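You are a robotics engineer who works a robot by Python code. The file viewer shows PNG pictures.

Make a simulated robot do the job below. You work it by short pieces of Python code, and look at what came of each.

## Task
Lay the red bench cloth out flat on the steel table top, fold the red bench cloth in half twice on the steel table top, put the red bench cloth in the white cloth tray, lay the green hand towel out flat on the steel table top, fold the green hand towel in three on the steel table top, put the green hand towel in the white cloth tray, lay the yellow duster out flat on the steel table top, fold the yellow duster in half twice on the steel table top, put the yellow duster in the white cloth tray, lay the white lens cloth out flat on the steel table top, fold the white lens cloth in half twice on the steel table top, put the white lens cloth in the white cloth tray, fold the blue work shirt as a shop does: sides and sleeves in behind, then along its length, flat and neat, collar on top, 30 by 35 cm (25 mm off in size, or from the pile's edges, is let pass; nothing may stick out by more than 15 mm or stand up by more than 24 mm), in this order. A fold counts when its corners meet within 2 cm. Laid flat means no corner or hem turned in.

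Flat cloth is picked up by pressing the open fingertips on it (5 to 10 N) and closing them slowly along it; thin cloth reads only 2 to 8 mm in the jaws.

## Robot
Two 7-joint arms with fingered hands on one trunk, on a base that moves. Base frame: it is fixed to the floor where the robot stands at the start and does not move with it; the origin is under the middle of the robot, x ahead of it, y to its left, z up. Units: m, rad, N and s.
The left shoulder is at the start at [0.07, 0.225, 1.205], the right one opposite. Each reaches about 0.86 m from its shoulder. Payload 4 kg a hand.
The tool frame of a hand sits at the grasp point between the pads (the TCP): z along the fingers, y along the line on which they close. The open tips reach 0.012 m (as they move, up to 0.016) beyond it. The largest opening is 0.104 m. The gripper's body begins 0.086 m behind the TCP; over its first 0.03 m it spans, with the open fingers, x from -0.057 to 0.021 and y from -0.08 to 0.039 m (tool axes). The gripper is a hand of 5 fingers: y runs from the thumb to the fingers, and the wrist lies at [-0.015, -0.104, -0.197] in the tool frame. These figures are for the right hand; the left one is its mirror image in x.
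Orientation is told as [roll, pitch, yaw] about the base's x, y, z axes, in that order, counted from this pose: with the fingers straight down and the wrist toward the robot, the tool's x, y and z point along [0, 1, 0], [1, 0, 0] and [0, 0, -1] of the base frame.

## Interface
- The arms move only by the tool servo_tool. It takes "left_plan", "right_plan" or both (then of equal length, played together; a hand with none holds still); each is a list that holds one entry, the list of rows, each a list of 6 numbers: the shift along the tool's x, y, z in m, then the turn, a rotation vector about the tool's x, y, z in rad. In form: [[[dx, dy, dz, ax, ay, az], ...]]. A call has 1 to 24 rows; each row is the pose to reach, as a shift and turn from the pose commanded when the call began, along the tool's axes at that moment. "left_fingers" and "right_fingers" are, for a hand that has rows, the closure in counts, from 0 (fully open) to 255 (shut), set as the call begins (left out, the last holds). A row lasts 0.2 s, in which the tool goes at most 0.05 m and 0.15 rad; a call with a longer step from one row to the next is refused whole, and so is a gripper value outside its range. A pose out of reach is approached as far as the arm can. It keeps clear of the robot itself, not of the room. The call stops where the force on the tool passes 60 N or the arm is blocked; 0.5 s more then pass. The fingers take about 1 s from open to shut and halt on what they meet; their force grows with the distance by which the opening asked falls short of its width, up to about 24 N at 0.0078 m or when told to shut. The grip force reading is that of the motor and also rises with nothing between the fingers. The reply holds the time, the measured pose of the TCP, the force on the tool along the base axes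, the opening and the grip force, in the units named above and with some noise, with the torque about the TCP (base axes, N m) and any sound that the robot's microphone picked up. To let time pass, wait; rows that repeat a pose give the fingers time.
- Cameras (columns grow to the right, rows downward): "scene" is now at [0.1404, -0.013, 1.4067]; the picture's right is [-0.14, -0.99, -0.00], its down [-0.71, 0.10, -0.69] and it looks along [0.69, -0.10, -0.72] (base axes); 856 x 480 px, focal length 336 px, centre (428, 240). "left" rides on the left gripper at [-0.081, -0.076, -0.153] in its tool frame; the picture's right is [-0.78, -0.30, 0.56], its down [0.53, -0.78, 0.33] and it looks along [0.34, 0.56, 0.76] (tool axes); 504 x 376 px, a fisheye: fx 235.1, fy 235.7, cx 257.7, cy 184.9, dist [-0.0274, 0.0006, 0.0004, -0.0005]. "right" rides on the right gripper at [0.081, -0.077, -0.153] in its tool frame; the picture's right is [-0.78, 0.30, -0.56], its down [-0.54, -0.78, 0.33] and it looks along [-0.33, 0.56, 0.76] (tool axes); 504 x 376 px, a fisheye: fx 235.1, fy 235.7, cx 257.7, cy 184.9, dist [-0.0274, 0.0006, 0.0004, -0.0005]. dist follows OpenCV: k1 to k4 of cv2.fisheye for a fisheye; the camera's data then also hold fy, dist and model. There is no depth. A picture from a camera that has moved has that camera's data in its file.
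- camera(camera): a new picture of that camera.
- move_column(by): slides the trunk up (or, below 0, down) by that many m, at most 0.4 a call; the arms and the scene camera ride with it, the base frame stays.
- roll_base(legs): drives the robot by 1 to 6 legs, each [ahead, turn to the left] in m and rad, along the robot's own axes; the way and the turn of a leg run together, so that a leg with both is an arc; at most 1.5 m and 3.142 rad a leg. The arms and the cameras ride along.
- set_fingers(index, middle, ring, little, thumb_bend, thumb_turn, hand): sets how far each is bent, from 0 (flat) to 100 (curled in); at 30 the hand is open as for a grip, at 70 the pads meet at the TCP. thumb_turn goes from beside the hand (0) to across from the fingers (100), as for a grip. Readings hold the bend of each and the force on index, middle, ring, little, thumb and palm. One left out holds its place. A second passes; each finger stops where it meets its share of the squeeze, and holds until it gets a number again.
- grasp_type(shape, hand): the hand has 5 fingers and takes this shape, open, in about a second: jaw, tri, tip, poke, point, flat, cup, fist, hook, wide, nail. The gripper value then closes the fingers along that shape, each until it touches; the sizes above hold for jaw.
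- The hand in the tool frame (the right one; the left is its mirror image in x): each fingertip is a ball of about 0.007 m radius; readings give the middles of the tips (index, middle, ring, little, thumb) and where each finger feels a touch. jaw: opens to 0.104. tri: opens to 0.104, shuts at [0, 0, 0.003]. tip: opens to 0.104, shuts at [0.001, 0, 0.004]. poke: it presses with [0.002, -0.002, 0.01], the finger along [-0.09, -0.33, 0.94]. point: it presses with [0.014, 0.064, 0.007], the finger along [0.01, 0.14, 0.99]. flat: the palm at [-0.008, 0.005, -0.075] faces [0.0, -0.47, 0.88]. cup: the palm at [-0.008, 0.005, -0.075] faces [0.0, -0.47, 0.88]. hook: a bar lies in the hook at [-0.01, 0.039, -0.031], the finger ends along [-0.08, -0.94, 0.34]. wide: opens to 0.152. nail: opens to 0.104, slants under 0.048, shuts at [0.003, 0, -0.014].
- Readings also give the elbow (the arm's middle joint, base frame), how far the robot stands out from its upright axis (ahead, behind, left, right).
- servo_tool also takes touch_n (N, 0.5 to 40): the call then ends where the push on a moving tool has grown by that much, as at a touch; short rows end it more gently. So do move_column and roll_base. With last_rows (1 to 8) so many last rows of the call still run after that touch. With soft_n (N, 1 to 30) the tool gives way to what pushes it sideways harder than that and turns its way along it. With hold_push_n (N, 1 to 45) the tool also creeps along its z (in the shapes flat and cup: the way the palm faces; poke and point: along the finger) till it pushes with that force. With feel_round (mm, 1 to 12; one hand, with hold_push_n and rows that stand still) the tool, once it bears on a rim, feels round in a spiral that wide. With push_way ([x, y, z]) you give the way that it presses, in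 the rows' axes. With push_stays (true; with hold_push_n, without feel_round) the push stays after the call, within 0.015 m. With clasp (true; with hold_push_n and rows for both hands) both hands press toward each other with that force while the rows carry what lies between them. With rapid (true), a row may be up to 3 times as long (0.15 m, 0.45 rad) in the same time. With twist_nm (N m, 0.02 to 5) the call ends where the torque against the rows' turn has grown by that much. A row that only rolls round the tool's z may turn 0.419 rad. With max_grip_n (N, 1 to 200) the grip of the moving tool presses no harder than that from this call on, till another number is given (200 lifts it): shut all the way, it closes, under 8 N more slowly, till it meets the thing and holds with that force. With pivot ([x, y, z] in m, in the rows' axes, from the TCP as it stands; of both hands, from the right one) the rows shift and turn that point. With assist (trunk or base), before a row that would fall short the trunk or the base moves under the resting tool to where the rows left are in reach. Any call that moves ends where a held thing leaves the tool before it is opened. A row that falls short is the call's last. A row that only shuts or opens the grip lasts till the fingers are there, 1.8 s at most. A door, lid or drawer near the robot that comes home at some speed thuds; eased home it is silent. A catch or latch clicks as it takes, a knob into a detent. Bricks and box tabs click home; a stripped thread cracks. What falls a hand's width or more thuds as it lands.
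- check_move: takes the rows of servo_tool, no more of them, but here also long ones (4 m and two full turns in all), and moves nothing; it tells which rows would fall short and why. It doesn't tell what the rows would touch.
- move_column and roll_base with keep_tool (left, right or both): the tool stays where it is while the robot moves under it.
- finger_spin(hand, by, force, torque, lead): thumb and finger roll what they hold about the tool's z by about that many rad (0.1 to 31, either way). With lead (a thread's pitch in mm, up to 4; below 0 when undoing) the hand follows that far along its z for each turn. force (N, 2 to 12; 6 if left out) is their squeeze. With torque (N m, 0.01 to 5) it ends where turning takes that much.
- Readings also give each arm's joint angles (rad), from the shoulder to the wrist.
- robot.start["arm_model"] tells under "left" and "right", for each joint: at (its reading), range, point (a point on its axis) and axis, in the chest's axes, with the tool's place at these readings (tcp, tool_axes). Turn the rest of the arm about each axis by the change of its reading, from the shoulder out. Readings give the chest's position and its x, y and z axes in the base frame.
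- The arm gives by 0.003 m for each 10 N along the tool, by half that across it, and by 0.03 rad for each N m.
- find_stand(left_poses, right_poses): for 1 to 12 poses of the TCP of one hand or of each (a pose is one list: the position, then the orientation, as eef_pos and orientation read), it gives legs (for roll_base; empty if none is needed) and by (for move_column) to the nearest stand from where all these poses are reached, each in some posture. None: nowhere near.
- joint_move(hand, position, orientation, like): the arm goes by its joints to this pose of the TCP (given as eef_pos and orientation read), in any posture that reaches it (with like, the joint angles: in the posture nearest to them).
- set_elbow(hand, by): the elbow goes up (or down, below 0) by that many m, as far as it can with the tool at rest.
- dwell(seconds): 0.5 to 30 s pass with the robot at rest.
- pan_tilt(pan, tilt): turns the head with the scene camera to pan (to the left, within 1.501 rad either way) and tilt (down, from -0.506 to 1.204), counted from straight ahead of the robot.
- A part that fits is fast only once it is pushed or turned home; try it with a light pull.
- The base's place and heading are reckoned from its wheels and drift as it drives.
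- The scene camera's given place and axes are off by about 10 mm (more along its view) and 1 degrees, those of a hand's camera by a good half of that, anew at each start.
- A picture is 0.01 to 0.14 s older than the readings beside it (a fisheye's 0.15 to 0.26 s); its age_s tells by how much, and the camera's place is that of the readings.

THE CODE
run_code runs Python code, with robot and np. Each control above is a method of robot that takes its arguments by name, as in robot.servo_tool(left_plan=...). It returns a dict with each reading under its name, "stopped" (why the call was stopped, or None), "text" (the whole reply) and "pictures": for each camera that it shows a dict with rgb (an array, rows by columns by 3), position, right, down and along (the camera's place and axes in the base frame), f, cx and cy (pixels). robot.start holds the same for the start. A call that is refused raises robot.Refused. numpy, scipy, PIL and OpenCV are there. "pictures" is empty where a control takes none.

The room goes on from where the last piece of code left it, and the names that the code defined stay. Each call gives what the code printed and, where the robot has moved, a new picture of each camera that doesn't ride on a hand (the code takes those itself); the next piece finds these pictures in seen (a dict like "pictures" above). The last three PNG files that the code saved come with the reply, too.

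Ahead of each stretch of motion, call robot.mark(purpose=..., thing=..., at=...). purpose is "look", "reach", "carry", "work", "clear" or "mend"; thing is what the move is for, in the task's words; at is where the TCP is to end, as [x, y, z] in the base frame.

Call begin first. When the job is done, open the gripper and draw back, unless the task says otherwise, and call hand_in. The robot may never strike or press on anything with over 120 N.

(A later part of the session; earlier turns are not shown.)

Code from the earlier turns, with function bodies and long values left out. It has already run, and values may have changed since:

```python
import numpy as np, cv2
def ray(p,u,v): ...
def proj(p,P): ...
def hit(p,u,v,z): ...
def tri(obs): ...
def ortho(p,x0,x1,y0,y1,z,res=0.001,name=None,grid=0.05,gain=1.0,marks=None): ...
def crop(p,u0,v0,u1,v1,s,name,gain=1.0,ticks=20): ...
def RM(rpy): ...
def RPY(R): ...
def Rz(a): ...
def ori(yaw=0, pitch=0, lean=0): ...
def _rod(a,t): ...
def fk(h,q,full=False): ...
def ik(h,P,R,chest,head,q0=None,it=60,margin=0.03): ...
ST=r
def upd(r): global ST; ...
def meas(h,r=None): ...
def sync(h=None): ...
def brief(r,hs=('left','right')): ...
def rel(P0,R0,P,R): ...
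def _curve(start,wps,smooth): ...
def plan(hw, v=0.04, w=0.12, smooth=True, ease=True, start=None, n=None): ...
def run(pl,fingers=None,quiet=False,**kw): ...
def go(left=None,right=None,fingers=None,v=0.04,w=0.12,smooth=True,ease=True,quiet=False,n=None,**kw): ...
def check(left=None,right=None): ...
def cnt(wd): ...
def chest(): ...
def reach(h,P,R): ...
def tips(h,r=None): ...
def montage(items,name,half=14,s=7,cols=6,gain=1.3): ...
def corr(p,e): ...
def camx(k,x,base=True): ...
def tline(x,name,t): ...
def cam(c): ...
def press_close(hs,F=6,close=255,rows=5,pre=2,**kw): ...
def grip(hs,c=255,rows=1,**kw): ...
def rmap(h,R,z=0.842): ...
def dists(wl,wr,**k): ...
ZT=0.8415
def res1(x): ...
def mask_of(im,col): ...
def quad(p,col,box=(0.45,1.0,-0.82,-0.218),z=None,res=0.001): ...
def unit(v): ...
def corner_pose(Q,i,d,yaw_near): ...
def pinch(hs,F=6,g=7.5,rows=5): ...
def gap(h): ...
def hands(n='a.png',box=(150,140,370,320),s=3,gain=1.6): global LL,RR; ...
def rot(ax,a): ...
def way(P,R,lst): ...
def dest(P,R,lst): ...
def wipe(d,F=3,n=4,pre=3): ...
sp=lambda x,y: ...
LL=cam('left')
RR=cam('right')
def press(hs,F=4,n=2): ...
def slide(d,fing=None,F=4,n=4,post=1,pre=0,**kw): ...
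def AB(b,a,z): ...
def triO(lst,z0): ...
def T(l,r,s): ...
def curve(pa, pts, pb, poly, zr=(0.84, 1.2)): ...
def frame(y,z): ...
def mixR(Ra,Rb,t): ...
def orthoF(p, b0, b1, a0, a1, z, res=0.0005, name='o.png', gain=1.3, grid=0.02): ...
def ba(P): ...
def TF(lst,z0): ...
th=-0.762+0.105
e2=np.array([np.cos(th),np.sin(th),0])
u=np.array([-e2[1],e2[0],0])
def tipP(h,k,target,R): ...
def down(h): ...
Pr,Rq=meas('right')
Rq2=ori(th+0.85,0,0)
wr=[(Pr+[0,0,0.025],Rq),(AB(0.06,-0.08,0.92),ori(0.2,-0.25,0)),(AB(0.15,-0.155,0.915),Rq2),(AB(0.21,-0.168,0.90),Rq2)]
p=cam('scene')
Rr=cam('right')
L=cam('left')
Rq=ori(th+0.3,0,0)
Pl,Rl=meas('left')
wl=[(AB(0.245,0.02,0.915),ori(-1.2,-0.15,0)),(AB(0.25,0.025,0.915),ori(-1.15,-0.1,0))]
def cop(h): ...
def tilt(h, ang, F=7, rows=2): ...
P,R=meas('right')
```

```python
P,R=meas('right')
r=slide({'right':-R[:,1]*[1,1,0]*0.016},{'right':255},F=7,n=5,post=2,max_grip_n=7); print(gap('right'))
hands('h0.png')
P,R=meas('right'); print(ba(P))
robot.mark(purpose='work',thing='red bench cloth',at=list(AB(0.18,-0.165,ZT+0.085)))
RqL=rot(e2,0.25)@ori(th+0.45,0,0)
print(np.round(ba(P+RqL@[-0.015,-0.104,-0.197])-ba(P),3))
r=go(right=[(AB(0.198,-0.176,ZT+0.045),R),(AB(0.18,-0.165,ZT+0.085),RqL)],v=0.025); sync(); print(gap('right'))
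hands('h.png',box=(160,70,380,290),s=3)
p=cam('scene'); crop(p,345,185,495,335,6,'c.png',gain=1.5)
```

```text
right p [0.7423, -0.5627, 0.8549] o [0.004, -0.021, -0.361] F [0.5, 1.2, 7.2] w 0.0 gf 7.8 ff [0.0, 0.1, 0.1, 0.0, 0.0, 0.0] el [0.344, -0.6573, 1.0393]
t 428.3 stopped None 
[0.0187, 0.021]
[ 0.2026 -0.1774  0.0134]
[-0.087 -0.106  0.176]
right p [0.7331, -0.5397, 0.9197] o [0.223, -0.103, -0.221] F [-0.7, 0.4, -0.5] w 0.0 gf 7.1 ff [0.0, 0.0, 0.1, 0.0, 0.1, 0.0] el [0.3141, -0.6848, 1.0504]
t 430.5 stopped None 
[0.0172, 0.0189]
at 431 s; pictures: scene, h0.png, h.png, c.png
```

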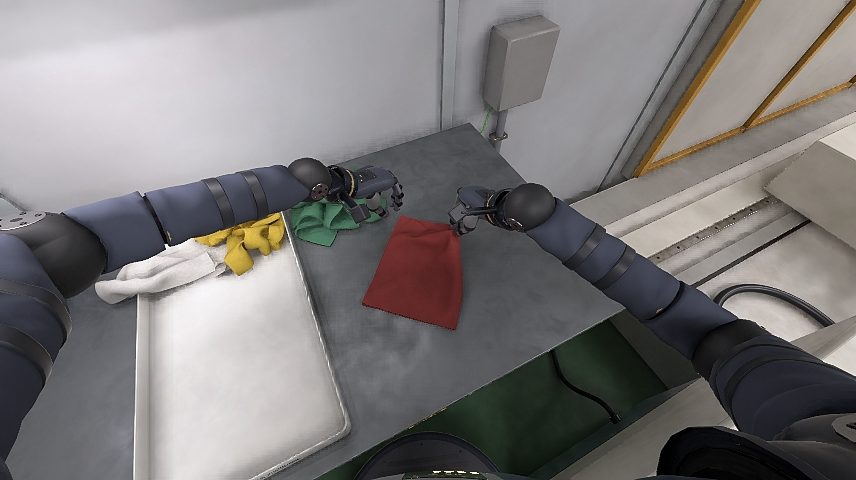

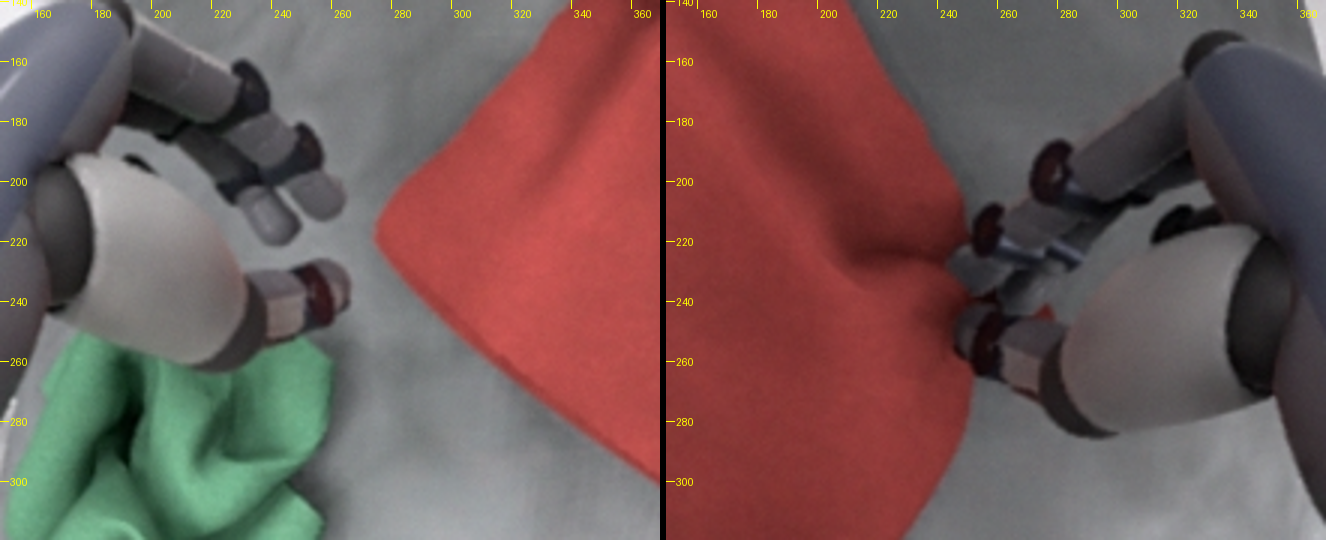

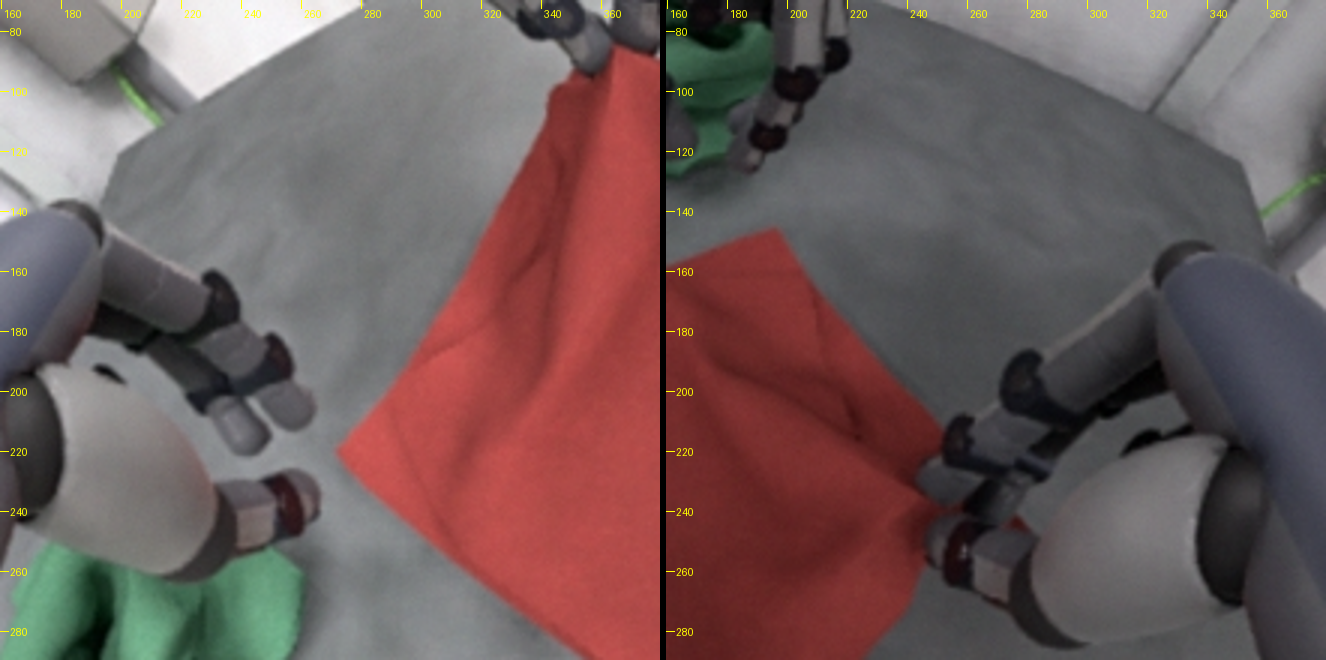

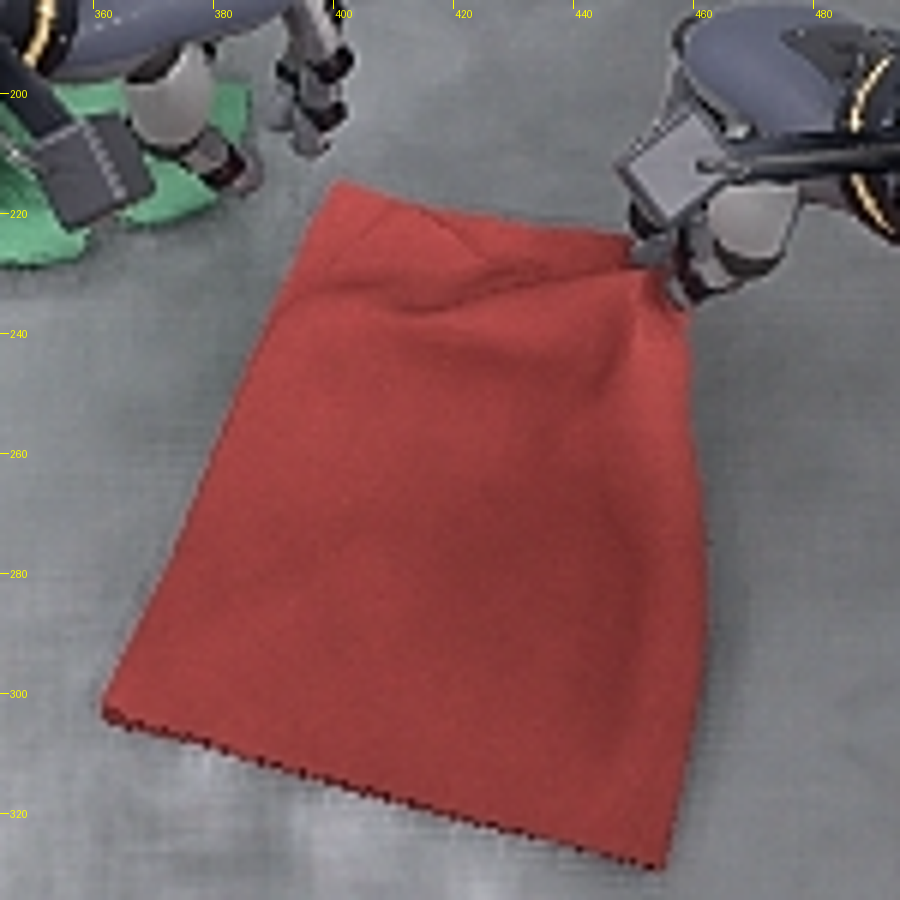

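```python
robot.mark(purpose='mend',thing='red bench cloth',at=list(AB(0.205,-0.168,ZT+0.02)))
Rq=ori(th+0.45,0,0)
r=go(right=[(AB(0.198,-0.17,ZT+0.045),mixR(RqL,Rq,0.6)),(AB(0.206,-0.166,ZT+0.02),Rq)],v=0.025); sync(); print(gap('right'))
p=cam('scene'); Rr=cam('right'); L=cam('left')
orthoF(L,0.10,0.29,-0.22,0.03,ZT+0.004,res=0.00025,name='l.png',gain=1.4,grid=0.02)
orthoF(Rr,0.10,0.29,-0.22,0.03,ZT+0.004,res=0.00025,name='r.png',gain=1.8,grid=0.02)
```

```text
right p [0.7506, -0.5553, 0.8636] o [-0.001, 0.004, -0.204] F [0.2, 0.1, -0.2] w 0.0 gf 6.9 ff [0.1, 0.0, 0.0, 0.0, 0.0, 0.1] el [0.3561, -0.6631, 1.0439]
t 431.9 stopped None 
[0.0172, 0.0189]
at 432 s; pictures: scene, l.png, r.png
```

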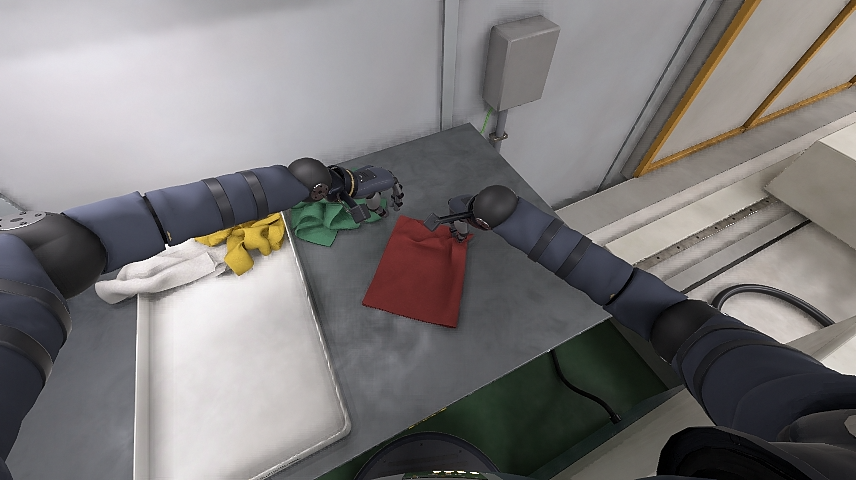

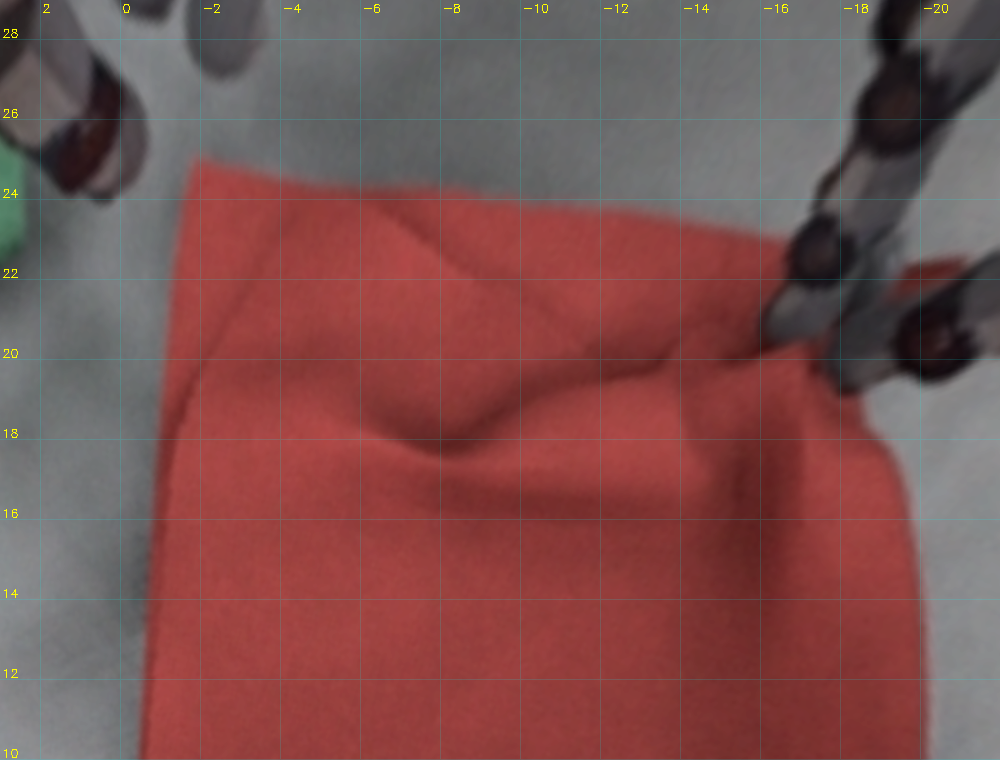

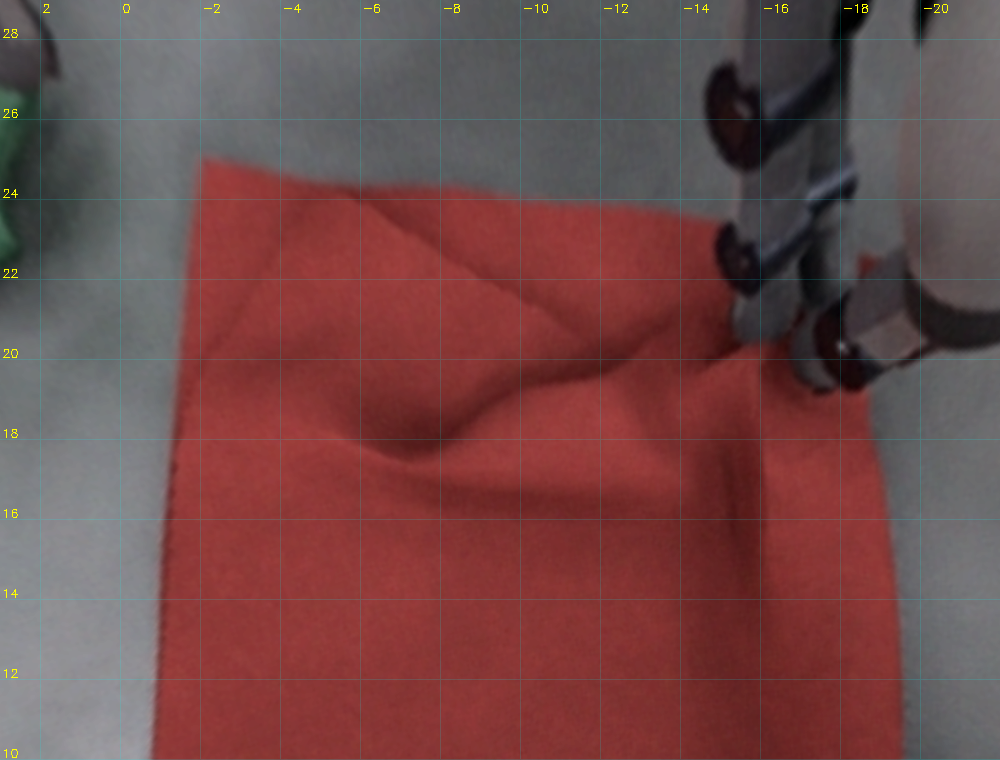

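```python
Rl=ori(th-0.95,-0.008,0); P=AB(0.2165,-0.051,0.856)
Pr,Rq=meas('right'); RqL=rot(e2,0.3)@ori(th+0.55,0,0)
wl=[(P+[0,0,0.03],Rl),(P,Rl)]; wr=[(Pr+[0,0,0.002],mixR(Rq,RqL,0.8)),(Pr+[0,0,0.002],RqL)]
r2=check(left=wl,right=wr); ok='every row is in reach' in r2['text']
if ok:
    robot.mark(purpose='reach',thing='red bench cloth',at=list(P))
    r=go(left=wl,right=wr,fingers={'left':cnt(0.033)},v=0.03); sync()
    press(['left'],6); c=cop('left'); print('cop',c)
    if abs(c)>0.006: tilt('left',c*0.8,F=6); print('cop',cop('left'))
    print([ba(t) for t in tips('left')[[0,1,4]]])
    hands('h.png')
```

```text
every row is in reach
left fingertips at the last pose, as now bent (base frame): [[0.822, -0.481, 0.852], [0.839, -0.483, 0.852], [0.857, -0.463, 0.912], [0.868, -0.463, 0.918], [0.832, -0.457, 0.853]]
right fingertips at the last pose, as now bent (base frame): [[0.754, -0.546, 0.863], [0.755, -0.563, 0.86], [0.733, -0.595, 0.921], [0.73, -0.607, 0.922], [0.74, -0.553, 0.86]]
left p [0.8323, -0.4706, 0.8561] o [0.001, -0.003, -1.603] F [0.0, -0.3, -0.3] w 0.0328 gf 0.0 ff [0.0, 0.0, 0.1, 0.0, 0.0, 0.0] el [0.6973, -0.1119, 1.1559]
right p [0.7498, -0.5546, 0.8665] o [0.257, -0.159, -0.125] F [0.0, -0.7, 0.1] w 0.0 gf 7.1 ff [0.0, 0.0, 0.0, 0.0, 0.0, 0.1] el [0.3101, -0.6802, 1.0476]
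t 434.4 stopped None 
press [(0.855, 5.4, [0.1, 0.0, 0.1, 0.0, 0.0, 0.0])]
cop -0.002793386303048014
[array([ 0.2241, -0.0719,  0.0098]), array([ 0.2372, -0.063 ,  0.0106]), array([ 0.2027, -0.0288,  0.0099])]
at 435 s; pictures: scene, h.png
```

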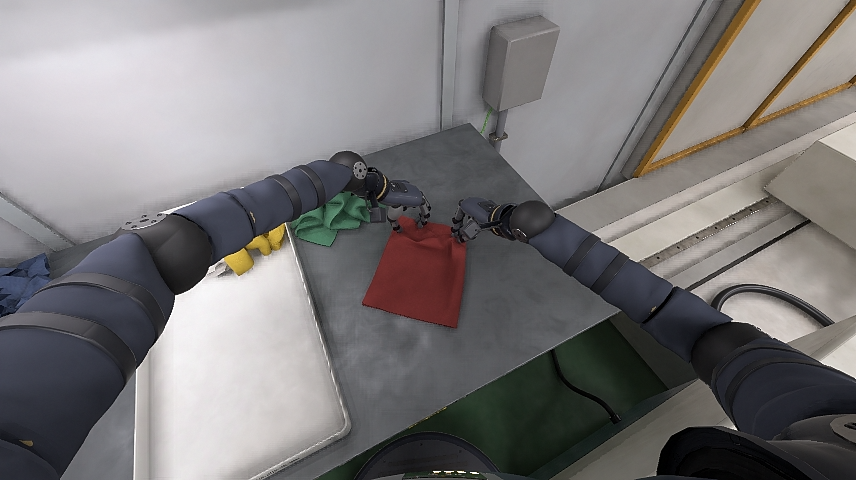

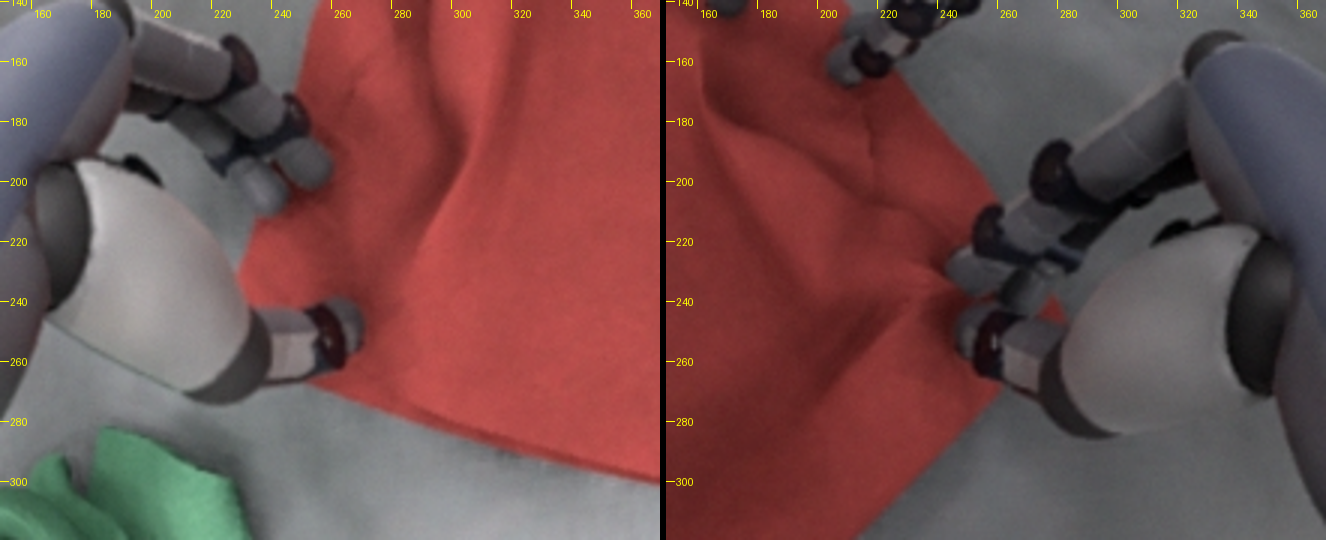

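```python
P,R=meas('left')
r=slide({'left':-R[:,1]*[1,1,0]*0.012},{'left':255},F=6,n=5,post=2,max_grip_n=7); print(gap('left'))
Pl,Rl=meas('left'); Pr,Rq=meas('right'); print(ba(Pl),ba(Pr))
Rq0=ori(th+0.7,0,0); Rl0=ori(th-0.8,0,0)
robot.mark(purpose='work',thing='red bench cloth',at=list(AB(0.13,-0.02,ZT+0.08)))
wl=[(AB(0.195,-0.033,ZT+0.04),Rl),(AB(0.165,-0.026,ZT+0.068),rot(-u,0.12)@Rl0),(AB(0.13,-0.022,ZT+0.08),rot(-u,0.3)@Rl0)]
wr=[(AB(0.19,-0.17,ZT+0.04),Rq),(AB(0.163,-0.174,ZT+0.064),rot(-u,0.12)@mixR(Rq,Rq0,0.5)),(AB(0.13,-0.176,ZT+0.075),rot(-u,0.3)@Rq0)]
r=go(left=wl,right=wr,v=0.025); sync(); print(gap('left'),gap('right'),ST['left_force'])
hands('h.png',box=(160,70,380,290),s=3)
p=cam('scene'); crop(p,345,185,495,335,6,'c.png',gain=1.5)
```

```text
left p [0.8321, -0.4591, 0.8535] o [0.004, -0.007, -1.603] F [0.0, -0.7, 5.4] w 0.0 gf 6.5 ff [0.0, 0.1, 0.0, 0.1, 0.0, 0.0] el [0.6982, -0.101, 1.1496]
t 437.3 stopped None 
[0.0198, 0.0156]
[ 0.2105 -0.0405  0.012 ] [ 0.2032 -0.1666  0.0253]
left p [0.7802, -0.395, 0.9199] o [0.215, -0.208, -1.486] F [-1.2, -1.2, -0.6] w 0.0 gf 6.8 ff [0.1, 0.1, 0.0, 0.0, 0.1, 0.0] el [0.7034, 0.0424, 1.1701]
right p [0.6878, -0.5153, 0.9163] o [-0.192, -0.229, 0.062] F [0.5, 1.7, 0.0] w 0.0 gf 6.8 ff [0.1, 0.0, 0.0, 0.0, 0.0, 0.1] el [0.2908, -0.6841, 1.0411]
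t 439.7 stopped None 
[0.0089, 0.014] [0.0172, 0.0189] [-1.2, -1.2, -0.6]
at 440 s; pictures: scene, h.png, c.png
```

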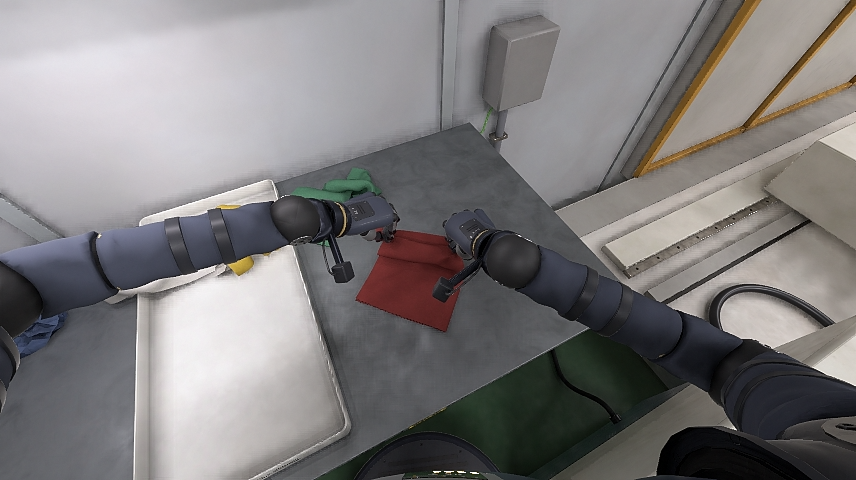

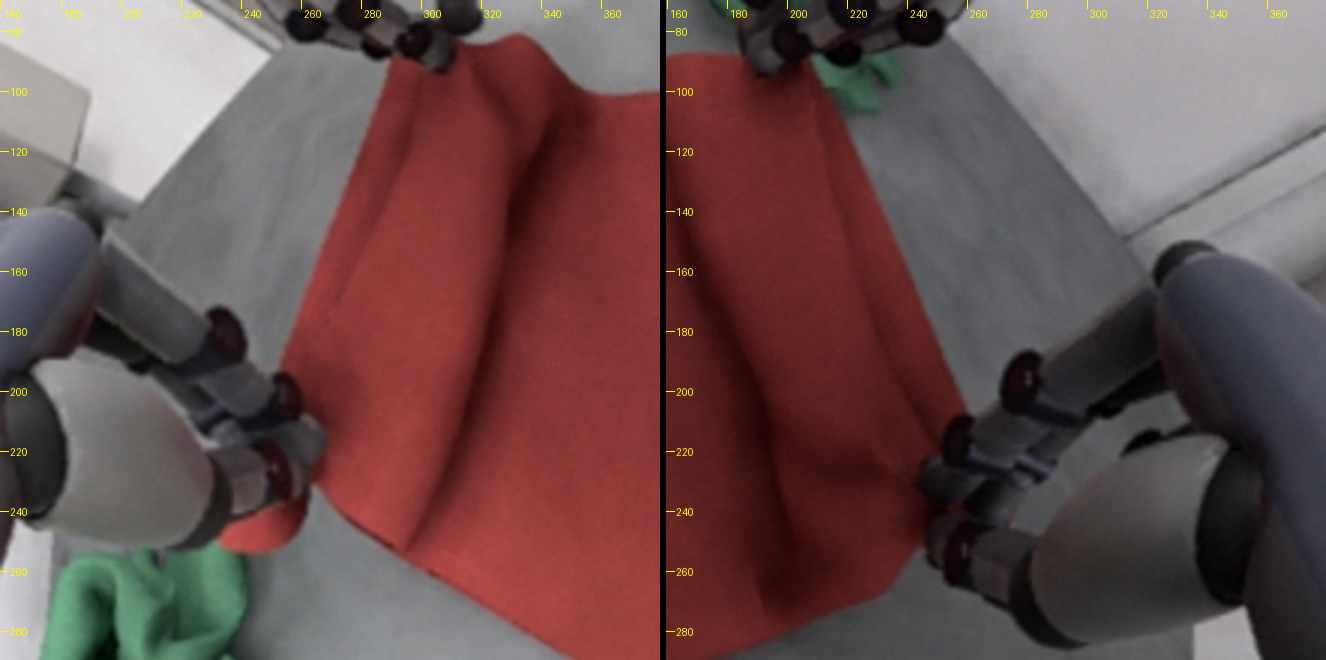

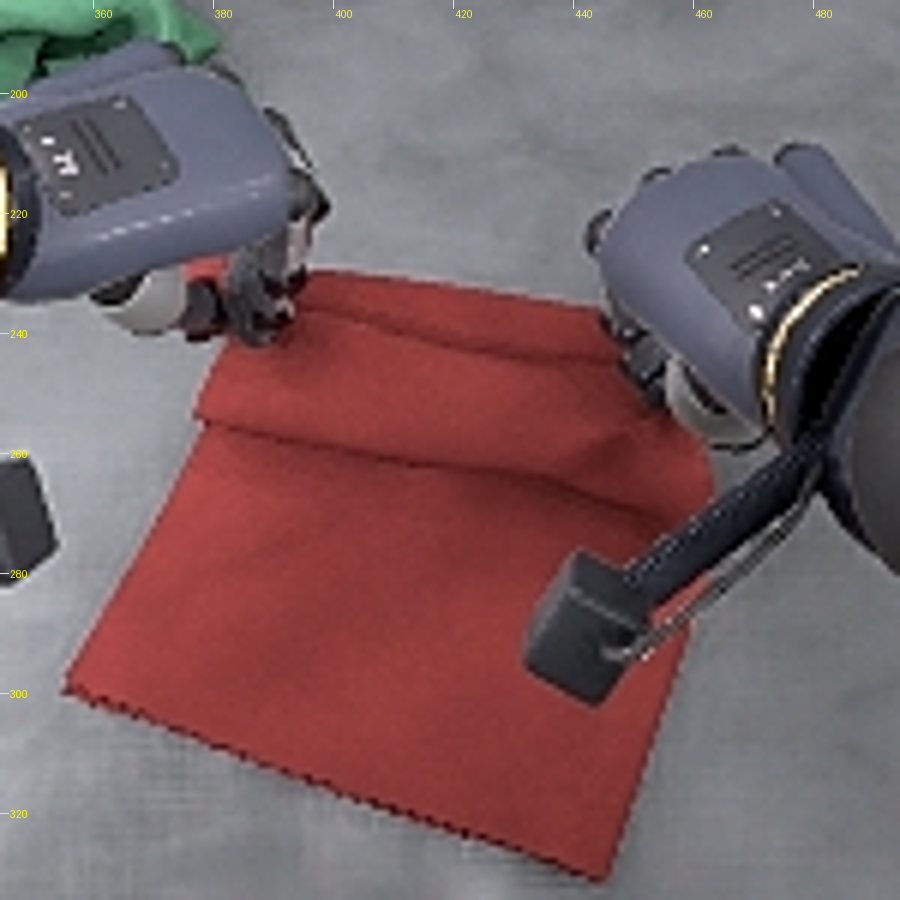

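```python
L=LL;Rr=RR
for q in curve(L,[(255,187),(268,150),(282,112)],Rr,[(200,72),(207,88),(233,146),(260,208),(266,222)]): print(ba(q[:3]),q[3])
for q in curve(p,[(400,229.5),(420,232),(440,235.3)],L,[(245,215),(252,195),(268,150),(290,88)]): print(ba(q[:3]),q[3])
print('crest',[ (ba(q[:3]),q[3]) for q in curve(p,[(378,254),(400,259),(430,263.5)],L,[(294,254),(312,212),(324,168),(329,135),(340,110)])])
print('lobe',ba(tri([(L,238,250),(p,376,230)])[0]))
print(ba(hit(p,355,299.5,ZT+0.003)),ba(hit(p,445.5,331.5,ZT+0.006)))
crop(L,200,180,320,290,8,'l.png',gain=1.5)
```

```text
[ 0.1497 -0.0519  0.0725] 0.0
[ 0.1536 -0.0931  0.0695] 0.0
[ 0.1579 -0.1428  0.0655] 0.0
[ 0.1628 -0.0444  0.0645] 0.0
[ 0.1666 -0.0869  0.0615] 0.0
[ 0.1637 -0.1308  0.0625] 0.0
crest [(array([ 0.1158, -0.0048,  0.0295]), np.float64(0.0)), (array([ 0.1139, -0.053 ,  0.0245]), np.float64(0.0)), (array([ 0.106 , -0.1197,  0.0395]), np.float64(0.0))]
lobe [0.1537 0.0084 0.0631]
[0.0147 0.0186 0.003 ] [-0.0184 -0.174   0.006 ]
at 440 s; pictures: l.png
```

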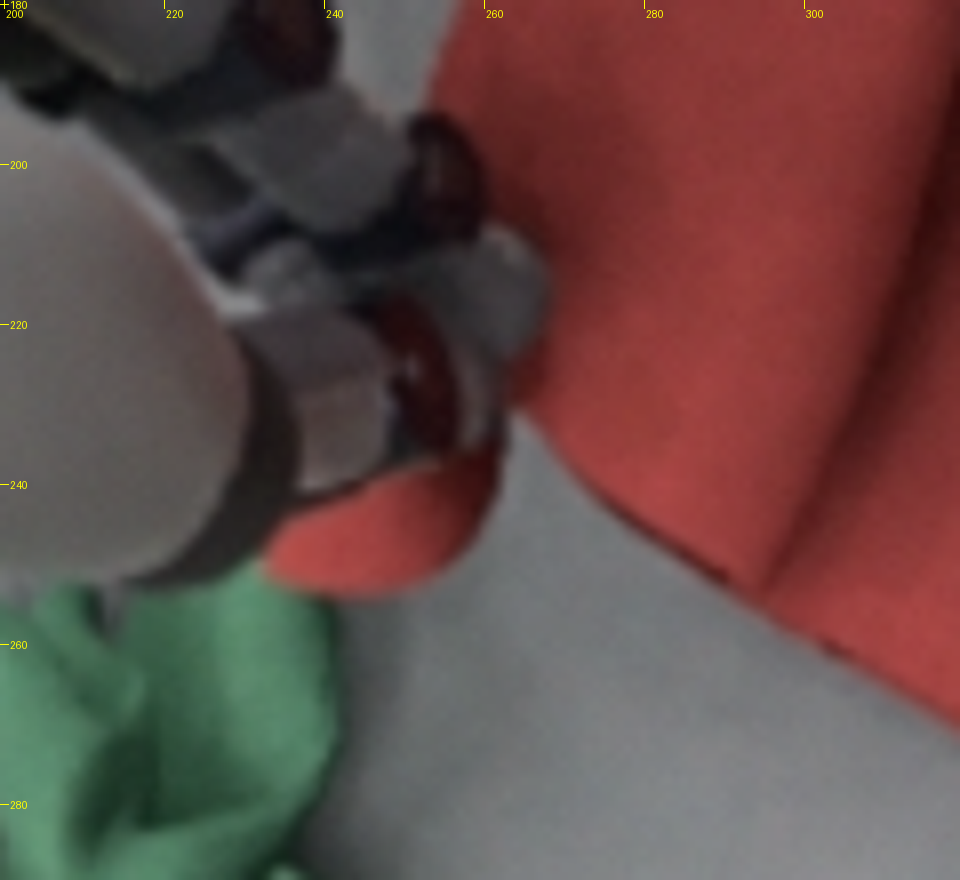

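```python
A=AB(0.0147,0.0186,ZT); th=th-0.17; e2=np.array([np.cos(th),np.sin(th),0]); u=np.array([-e2[1],e2[0],0])
Pl,Rl=meas('left'); Pr,Rq=meas('right'); print(ba(Pl),ba(Pr))
Rq0=ori(th+0.8,0,0); Rl0=ori(th-0.7,0,0)
W=[(0.118,0.098,0.124,0.094,0.35),(0.095,0.09,0.098,0.086,0.5),(0.072,0.066,0.075,0.063,0.68)]
wl=[(AB(bl,-0.021,ZT+hl),rot(-u,k)@Rl0) for bl,hl,br,hr,k in W]; wr=[(AB(br,-0.171,ZT+hr),rot(-u,k)@Rq0) for bl,hl,br,hr,k in W]
r2=check(left=wl,right=wr); ok='every row is in reach' in r2['text']
if ok:
    robot.mark(purpose='work',thing='red bench cloth',at=list(wl[-1][0]))
    r=go(left=wl,right=wr,v=0.02); sync(); print(gap('left'),gap('right'),ST['left_force'])
    hands('h.png',box=(160,70,380,290),s=3)
    p=cam('scene'); orthoF(p,-0.04,0.22,-0.25,0.05,ZT+0.008,res=0.0004,name='o.png',gain=1.5)
```

```text
[ 0.1206 -0.02    0.0784] [ 0.1466 -0.1694  0.0748]
every row is in reach
left fingertips at the last pose, as now bent (base frame): [[0.74, -0.362, 0.9], [0.757, -0.365, 0.909], [0.742, -0.321, 0.966], [0.751, -0.316, 0.974], [0.749, -0.357, 0.902]]
right fingertips at the last pose, as now bent (base frame): [[0.642, -0.46, 0.896], [0.642, -0.475, 0.905], [0.602, -0.458, 0.964], [0.598, -0.467, 0.972], [0.628, -0.469, 0.895]]
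left p [0.7473, -0.3595, 0.9045] o [0.479, -0.496, -1.654] F [-0.7, -0.1, -0.1] w 0.0 gf 6.9 ff [0.0, 0.0, 0.0, 0.1, 0.0, 0.0] el [0.612, 0.1191, 1.089]
right p [0.6385, -0.4658, 0.9034] o [-0.531, -0.456, 0.101] F [1.0, 0.7, -0.2] w 0.0 gf 6.9 ff [0.1, 0.1, 0.1, 0.0, 0.0, 0.0] el [0.2529, -0.6305, 1.0024]
t 442.2 stopped None 
[0.0089, 0.014] [0.0172, 0.0189] [-0.7, -0.1, -0.1]
at 442 s; pictures: scene, h.png, o.png
```

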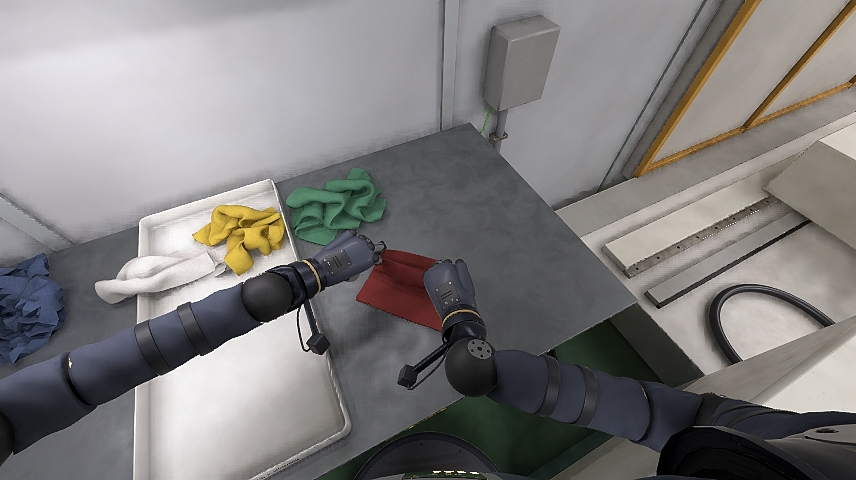

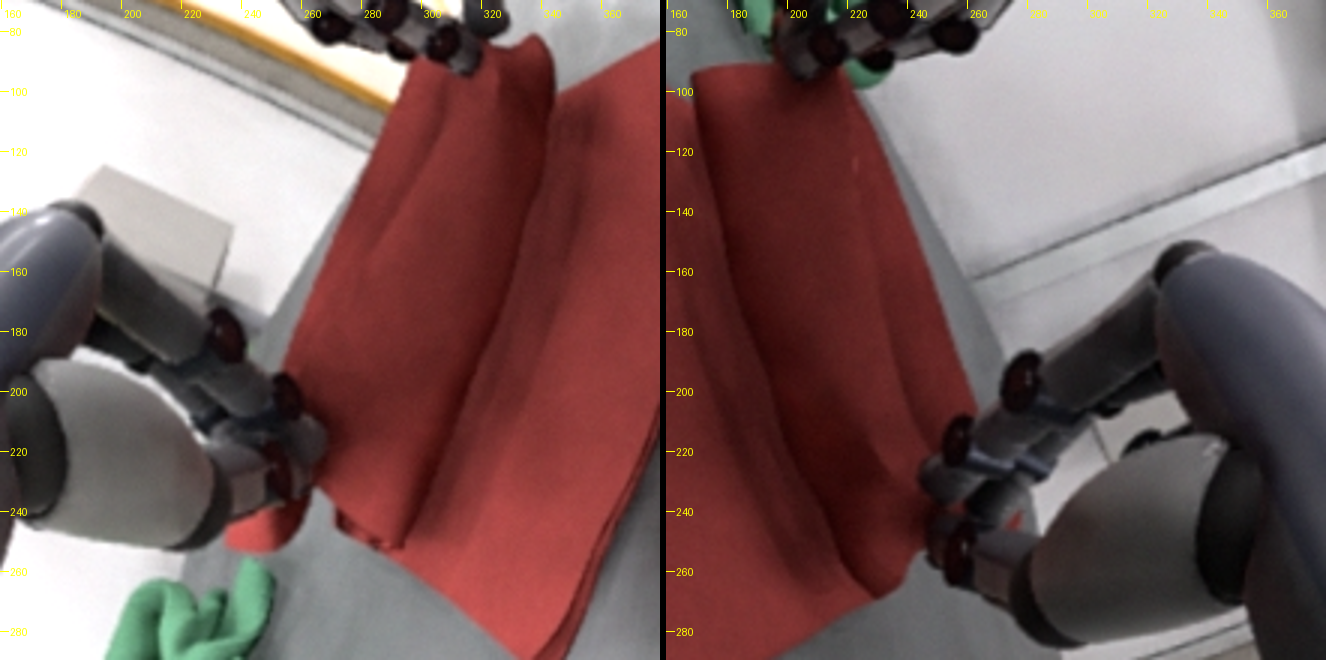

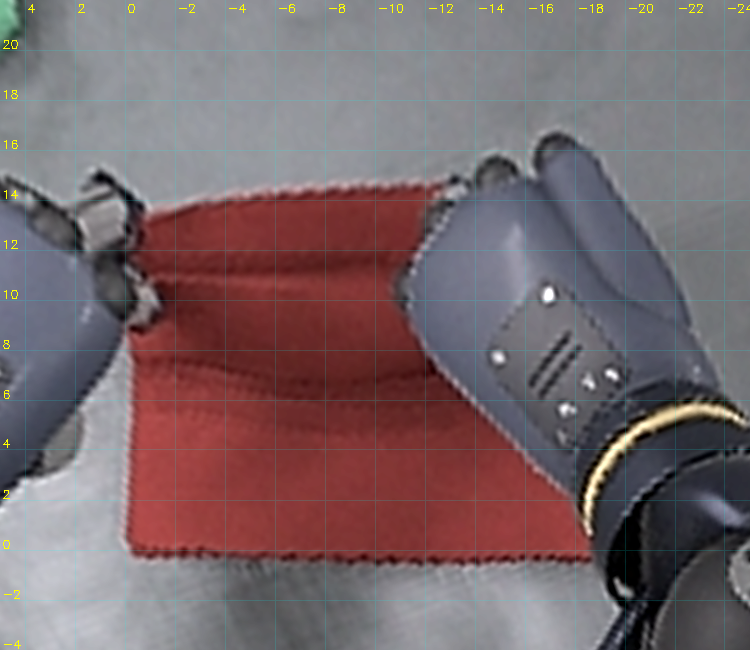

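```python
L=LL;Rr=RR
def onA(p_,u_,v_,a):
    o=np.array(p_['position']); P1=hit(p_,u_,v_,ZT); d=P1-o; t=(a-(o-A)@u)/(d@u); return ba(o+t*d)
crop(L,240,210,330,280,11,'l.png',gain=1.6)
print('apex',onA(L,271.5,243,0.0),ba(hit(L,272,246,ZT+0.002)),'belly',onA(L,293.5,251.5,-0.002))
for q in curve(L,[(300,237),(312,205),(327,170),(341,125)],Rr,[(168,95),(176,140),(192,195),(215,250),(228,268)]): print('belly',ba(q[:3]),q[3])
for q in curve(L,[(256,185),(272,145),(288,108)],Rr,[(215,85),(228,108),(245,160),(263,208)]): print('edge',ba(q[:3]),q[3])
print(ba(np.array(L['position'])),ba(np.array(Rr['position'])))
```

```text
apex [ 0.1585 -0.      0.0049] [0.1602 0.0036 0.002 ] belly [ 0.1376 -0.002  -0.0185]
belly [ 0.1078 -0.022  -0.0045] 0.0
belly [ 0.0731 -0.0553  0.0135] 0.0
belly [ 0.1206 -0.1071 -0.0105] 0.0
belly [ 0.0435 -0.1245  0.0295] 0.002
edge [ 0.0609 -0.0495  0.0725] 0.0
edge [ 0.0215 -0.0731  0.0805] 0.0
edge [ 0.0567 -0.1204  0.0745] 0.0
[-0.1244 -0.0297  0.1075] [-0.108  -0.1671  0.1102]
at 442 s; pictures: l.png
```

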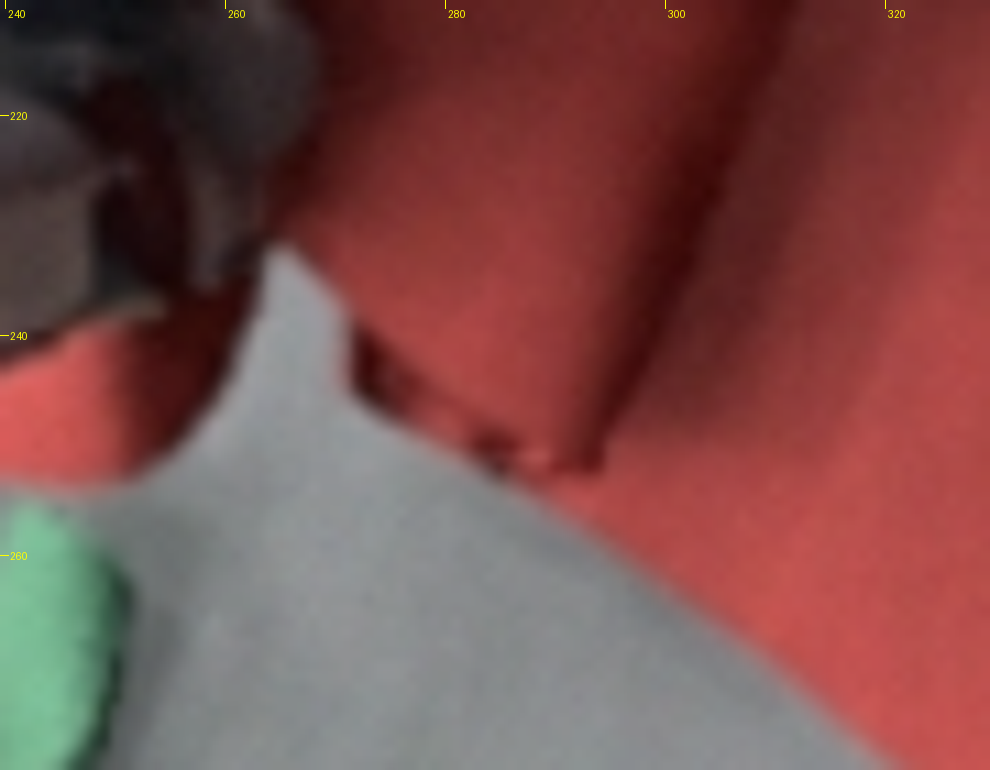

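```python
W=[(0.062,0.045,0.065,0.044,0.72),(0.056,0.03,0.059,0.03,0.72)]
wl=[(AB(bl,-0.021,ZT+hl),rot(-u,k)@Rl0) for bl,hl,br,hr,k in W]; wr=[(AB(br,-0.171,ZT+hr),rot(-u,k)@Rq0) for bl,hl,br,hr,k in W]
r2=check(left=wl,right=wr); ok='every row is in reach' in r2['text']
P,R=wl[-1]; print(P+R@[-0.081,-0.077,-0.153],P+R@[0.015,-0.104,-0.197]); P,R=wr[-1]; print(P+R@[0.081,-0.077,-0.153])
if ok:
    r=go(left=wl,right=wr,v=0.02); sync(); print(gap('left'),gap('right'),ST['left_force'])
    hands('h.png',box=(190,70,380,290),s=3)
    p=cam('scene'); orthoF(p,-0.04,0.22,-0.25,0.05,ZT+0.008,res=0.0004,name='o.png',gain=1.5)
```

```text
every row is in reach
left fingertips at the last pose, as now bent (base frame): [[0.729, -0.351, 0.867], [0.745, -0.354, 0.877], [0.728, -0.308, 0.932], [0.737, -0.303, 0.94], [0.737, -0.346, 0.869]]
right fingertips at the last pose, as now bent (base frame): [[0.631, -0.447, 0.864], [0.63, -0.461, 0.873], [0.59, -0.443, 0.931], [0.585, -0.451, 0.94], [0.617, -0.455, 0.863]]
[ 0.6017 -0.2208  0.9133] [ 0.6699 -0.1608  0.9735]
[ 0.503  -0.315   0.9128]
left p [0.7364, -0.3456, 0.8722] o [0.515, -0.536, -1.665] F [-0.3, -0.8, 0.2] w 0.0 gf 6.8 ff [0.1, 0.0, 0.0, 0.0, 0.0, 0.1] el [0.5744, 0.1253, 1.061]
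right p [0.6272, -0.451, 0.8703] o [-0.551, -0.474, 0.112] F [1.0, 0.0, 0.8] w 0.0 gf 7.0 ff [0.0, 0.1, 0.0, 0.0, 0.1, 0.0] el [0.2448, -0.6196, 0.9891]
t 443.1 stopped None 
[0.0089, 0.0139] [0.0172, 0.0189] [-0.3, -0.8, 0.2]
at 443 s; pictures: scene, h.png, o.png
```

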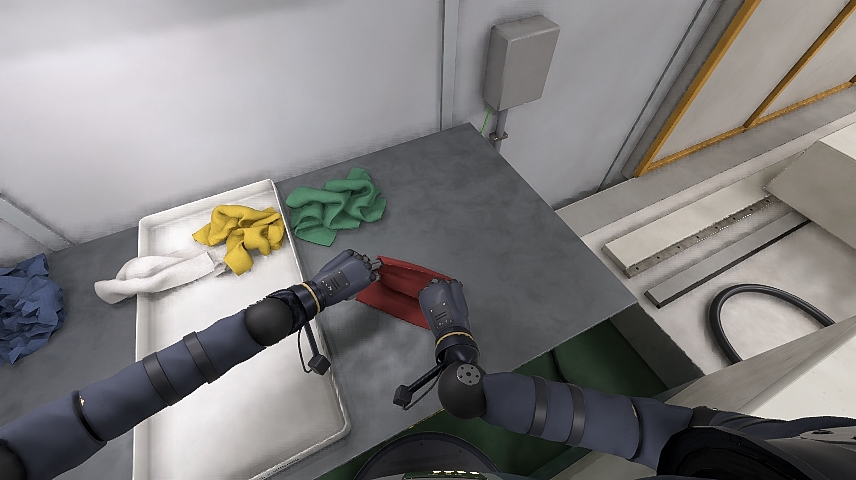

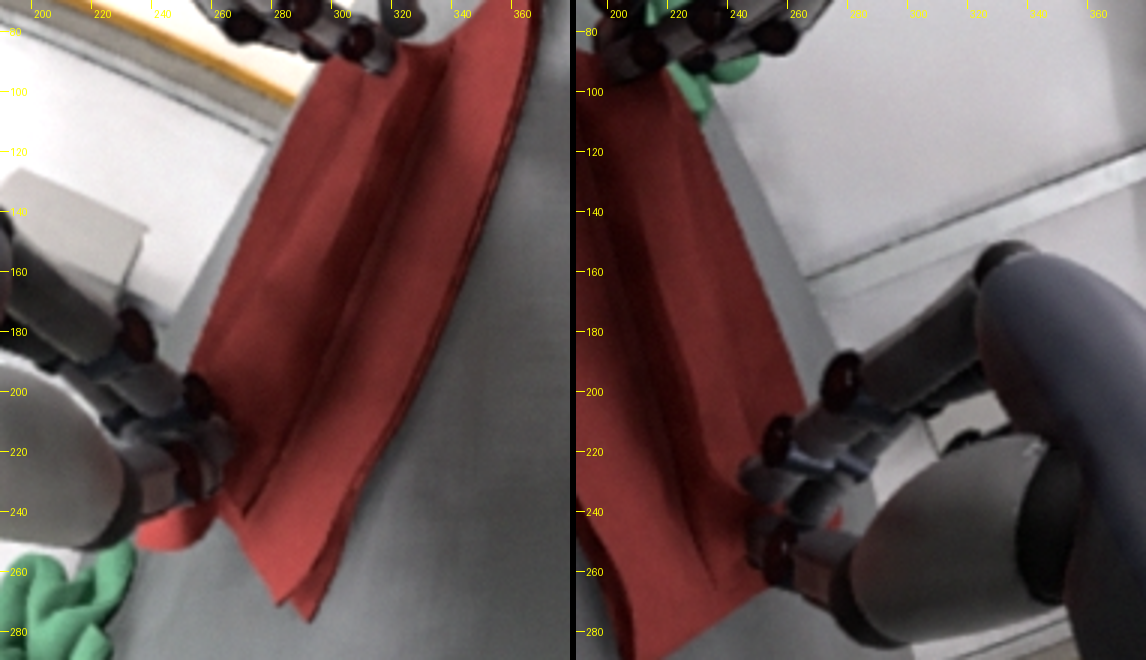

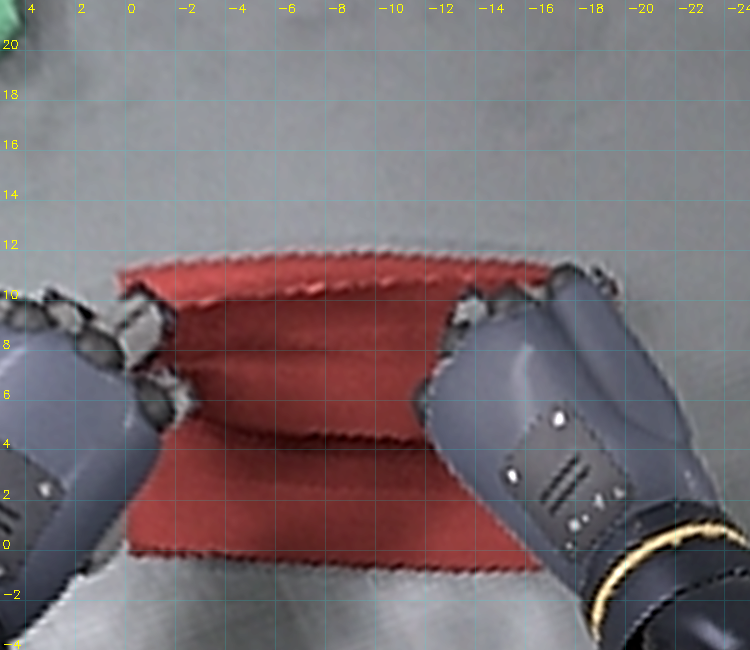

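```python
Pl,Rl=meas('left'); Pr,Rq=meas('right')
robot.mark(purpose='work',thing='red bench cloth',at=list(AB(0.085,-0.085,ZT+0.075)))
r=grip(['right'],cnt(0.02),rows=2); sync()
Rq1=ori(th+0.3,0.35,0)
wr=[(Pr+[0,0,0.03],Rq),(AB(0.075,-0.13,ZT+0.085),mixR(Rq,Rq1,0.55)),(AB(0.088,-0.088,ZT+0.075),Rq1)]
wl=[(Pl+[0,0,0.003],Rl),(AB(0.058,-0.021,ZT+0.038),rot(-u,0.66)@Rl0),(AB(0.06,-0.021,ZT+0.042),rot(-u,0.62)@Rl0)]
r2=check(left=wl,right=wr); ok='every row is in reach' in r2['text']
if ok:
    r=go(left=wl,right=wr,fingers={'right':cnt(0.045)},v=0.03); sync(); print(gap('left'),[ba(t) for t in tips('right')[[0,1,4]]])
    p=cam('scene'); Rr=cam('right'); L=cam('left')
    crop(Rr,150,160,350,340,5,'r.png',gain=1.9); crop(L,200,70,380,290,4,'l.png',gain=1.5)
    orthoF(p,-0.04,0.22,-0.25,0.05,ZT+0.008,res=0.0004,name='o.png',gain=1.5)
```

```text
right p [0.627, -0.4511, 0.8708] o [-0.551, -0.474, 0.112] F [-0.2, 0.5, 0.2] w 0.0217 gf 0.1 ff [0.0, 0.1, 0.1, 0.0, 0.0, 0.0] el [0.243, -0.6191, 0.994]
t 444.3 stopped None 
every row is in reach
left fingertips at the last pose, as now bent (base frame): [[0.73, -0.356, 0.879], [0.747, -0.359, 0.886], [0.735, -0.319, 0.946], [0.744, -0.314, 0.954], [0.739, -0.351, 0.88]]
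right fingertips at the last pose, as now bent (base frame): [[0.724, -0.418, 0.907], [0.716, -0.434, 0.907], [0.706, -0.446, 0.972], [0.701, -0.457, 0.979], [0.692, -0.41, 0.92]]
left p [0.7367, -0.3538, 0.8845] o [0.431, -0.461, -1.633] F [-0.1, 0.8, 0.8] w 0.0 gf 6.9 ff [0.0, 0.0, 0.0, 0.0, 0.0, 0.0] el [0.6114, 0.121, 1.089]
right p [0.7078, -0.4191, 0.9164] o [-0.007, 0.342, -0.535] F [0.0, 0.3, 0.6] w 0.0449 gf 0.1 ff [0.0, 0.1, 0.0, 0.0, 0.0, 0.1] el [0.4111, -0.5187, 1.0046]
t 447.4 stopped None 
[0.0089, 0.0139] [array([ 0.1114, -0.0735,  0.0611]), array([ 0.1177, -0.0904,  0.061 ]), array([ 0.0612, -0.0983,  0.0816])]
at 447 s; pictures: scene, r.png, l.png, o.png
```

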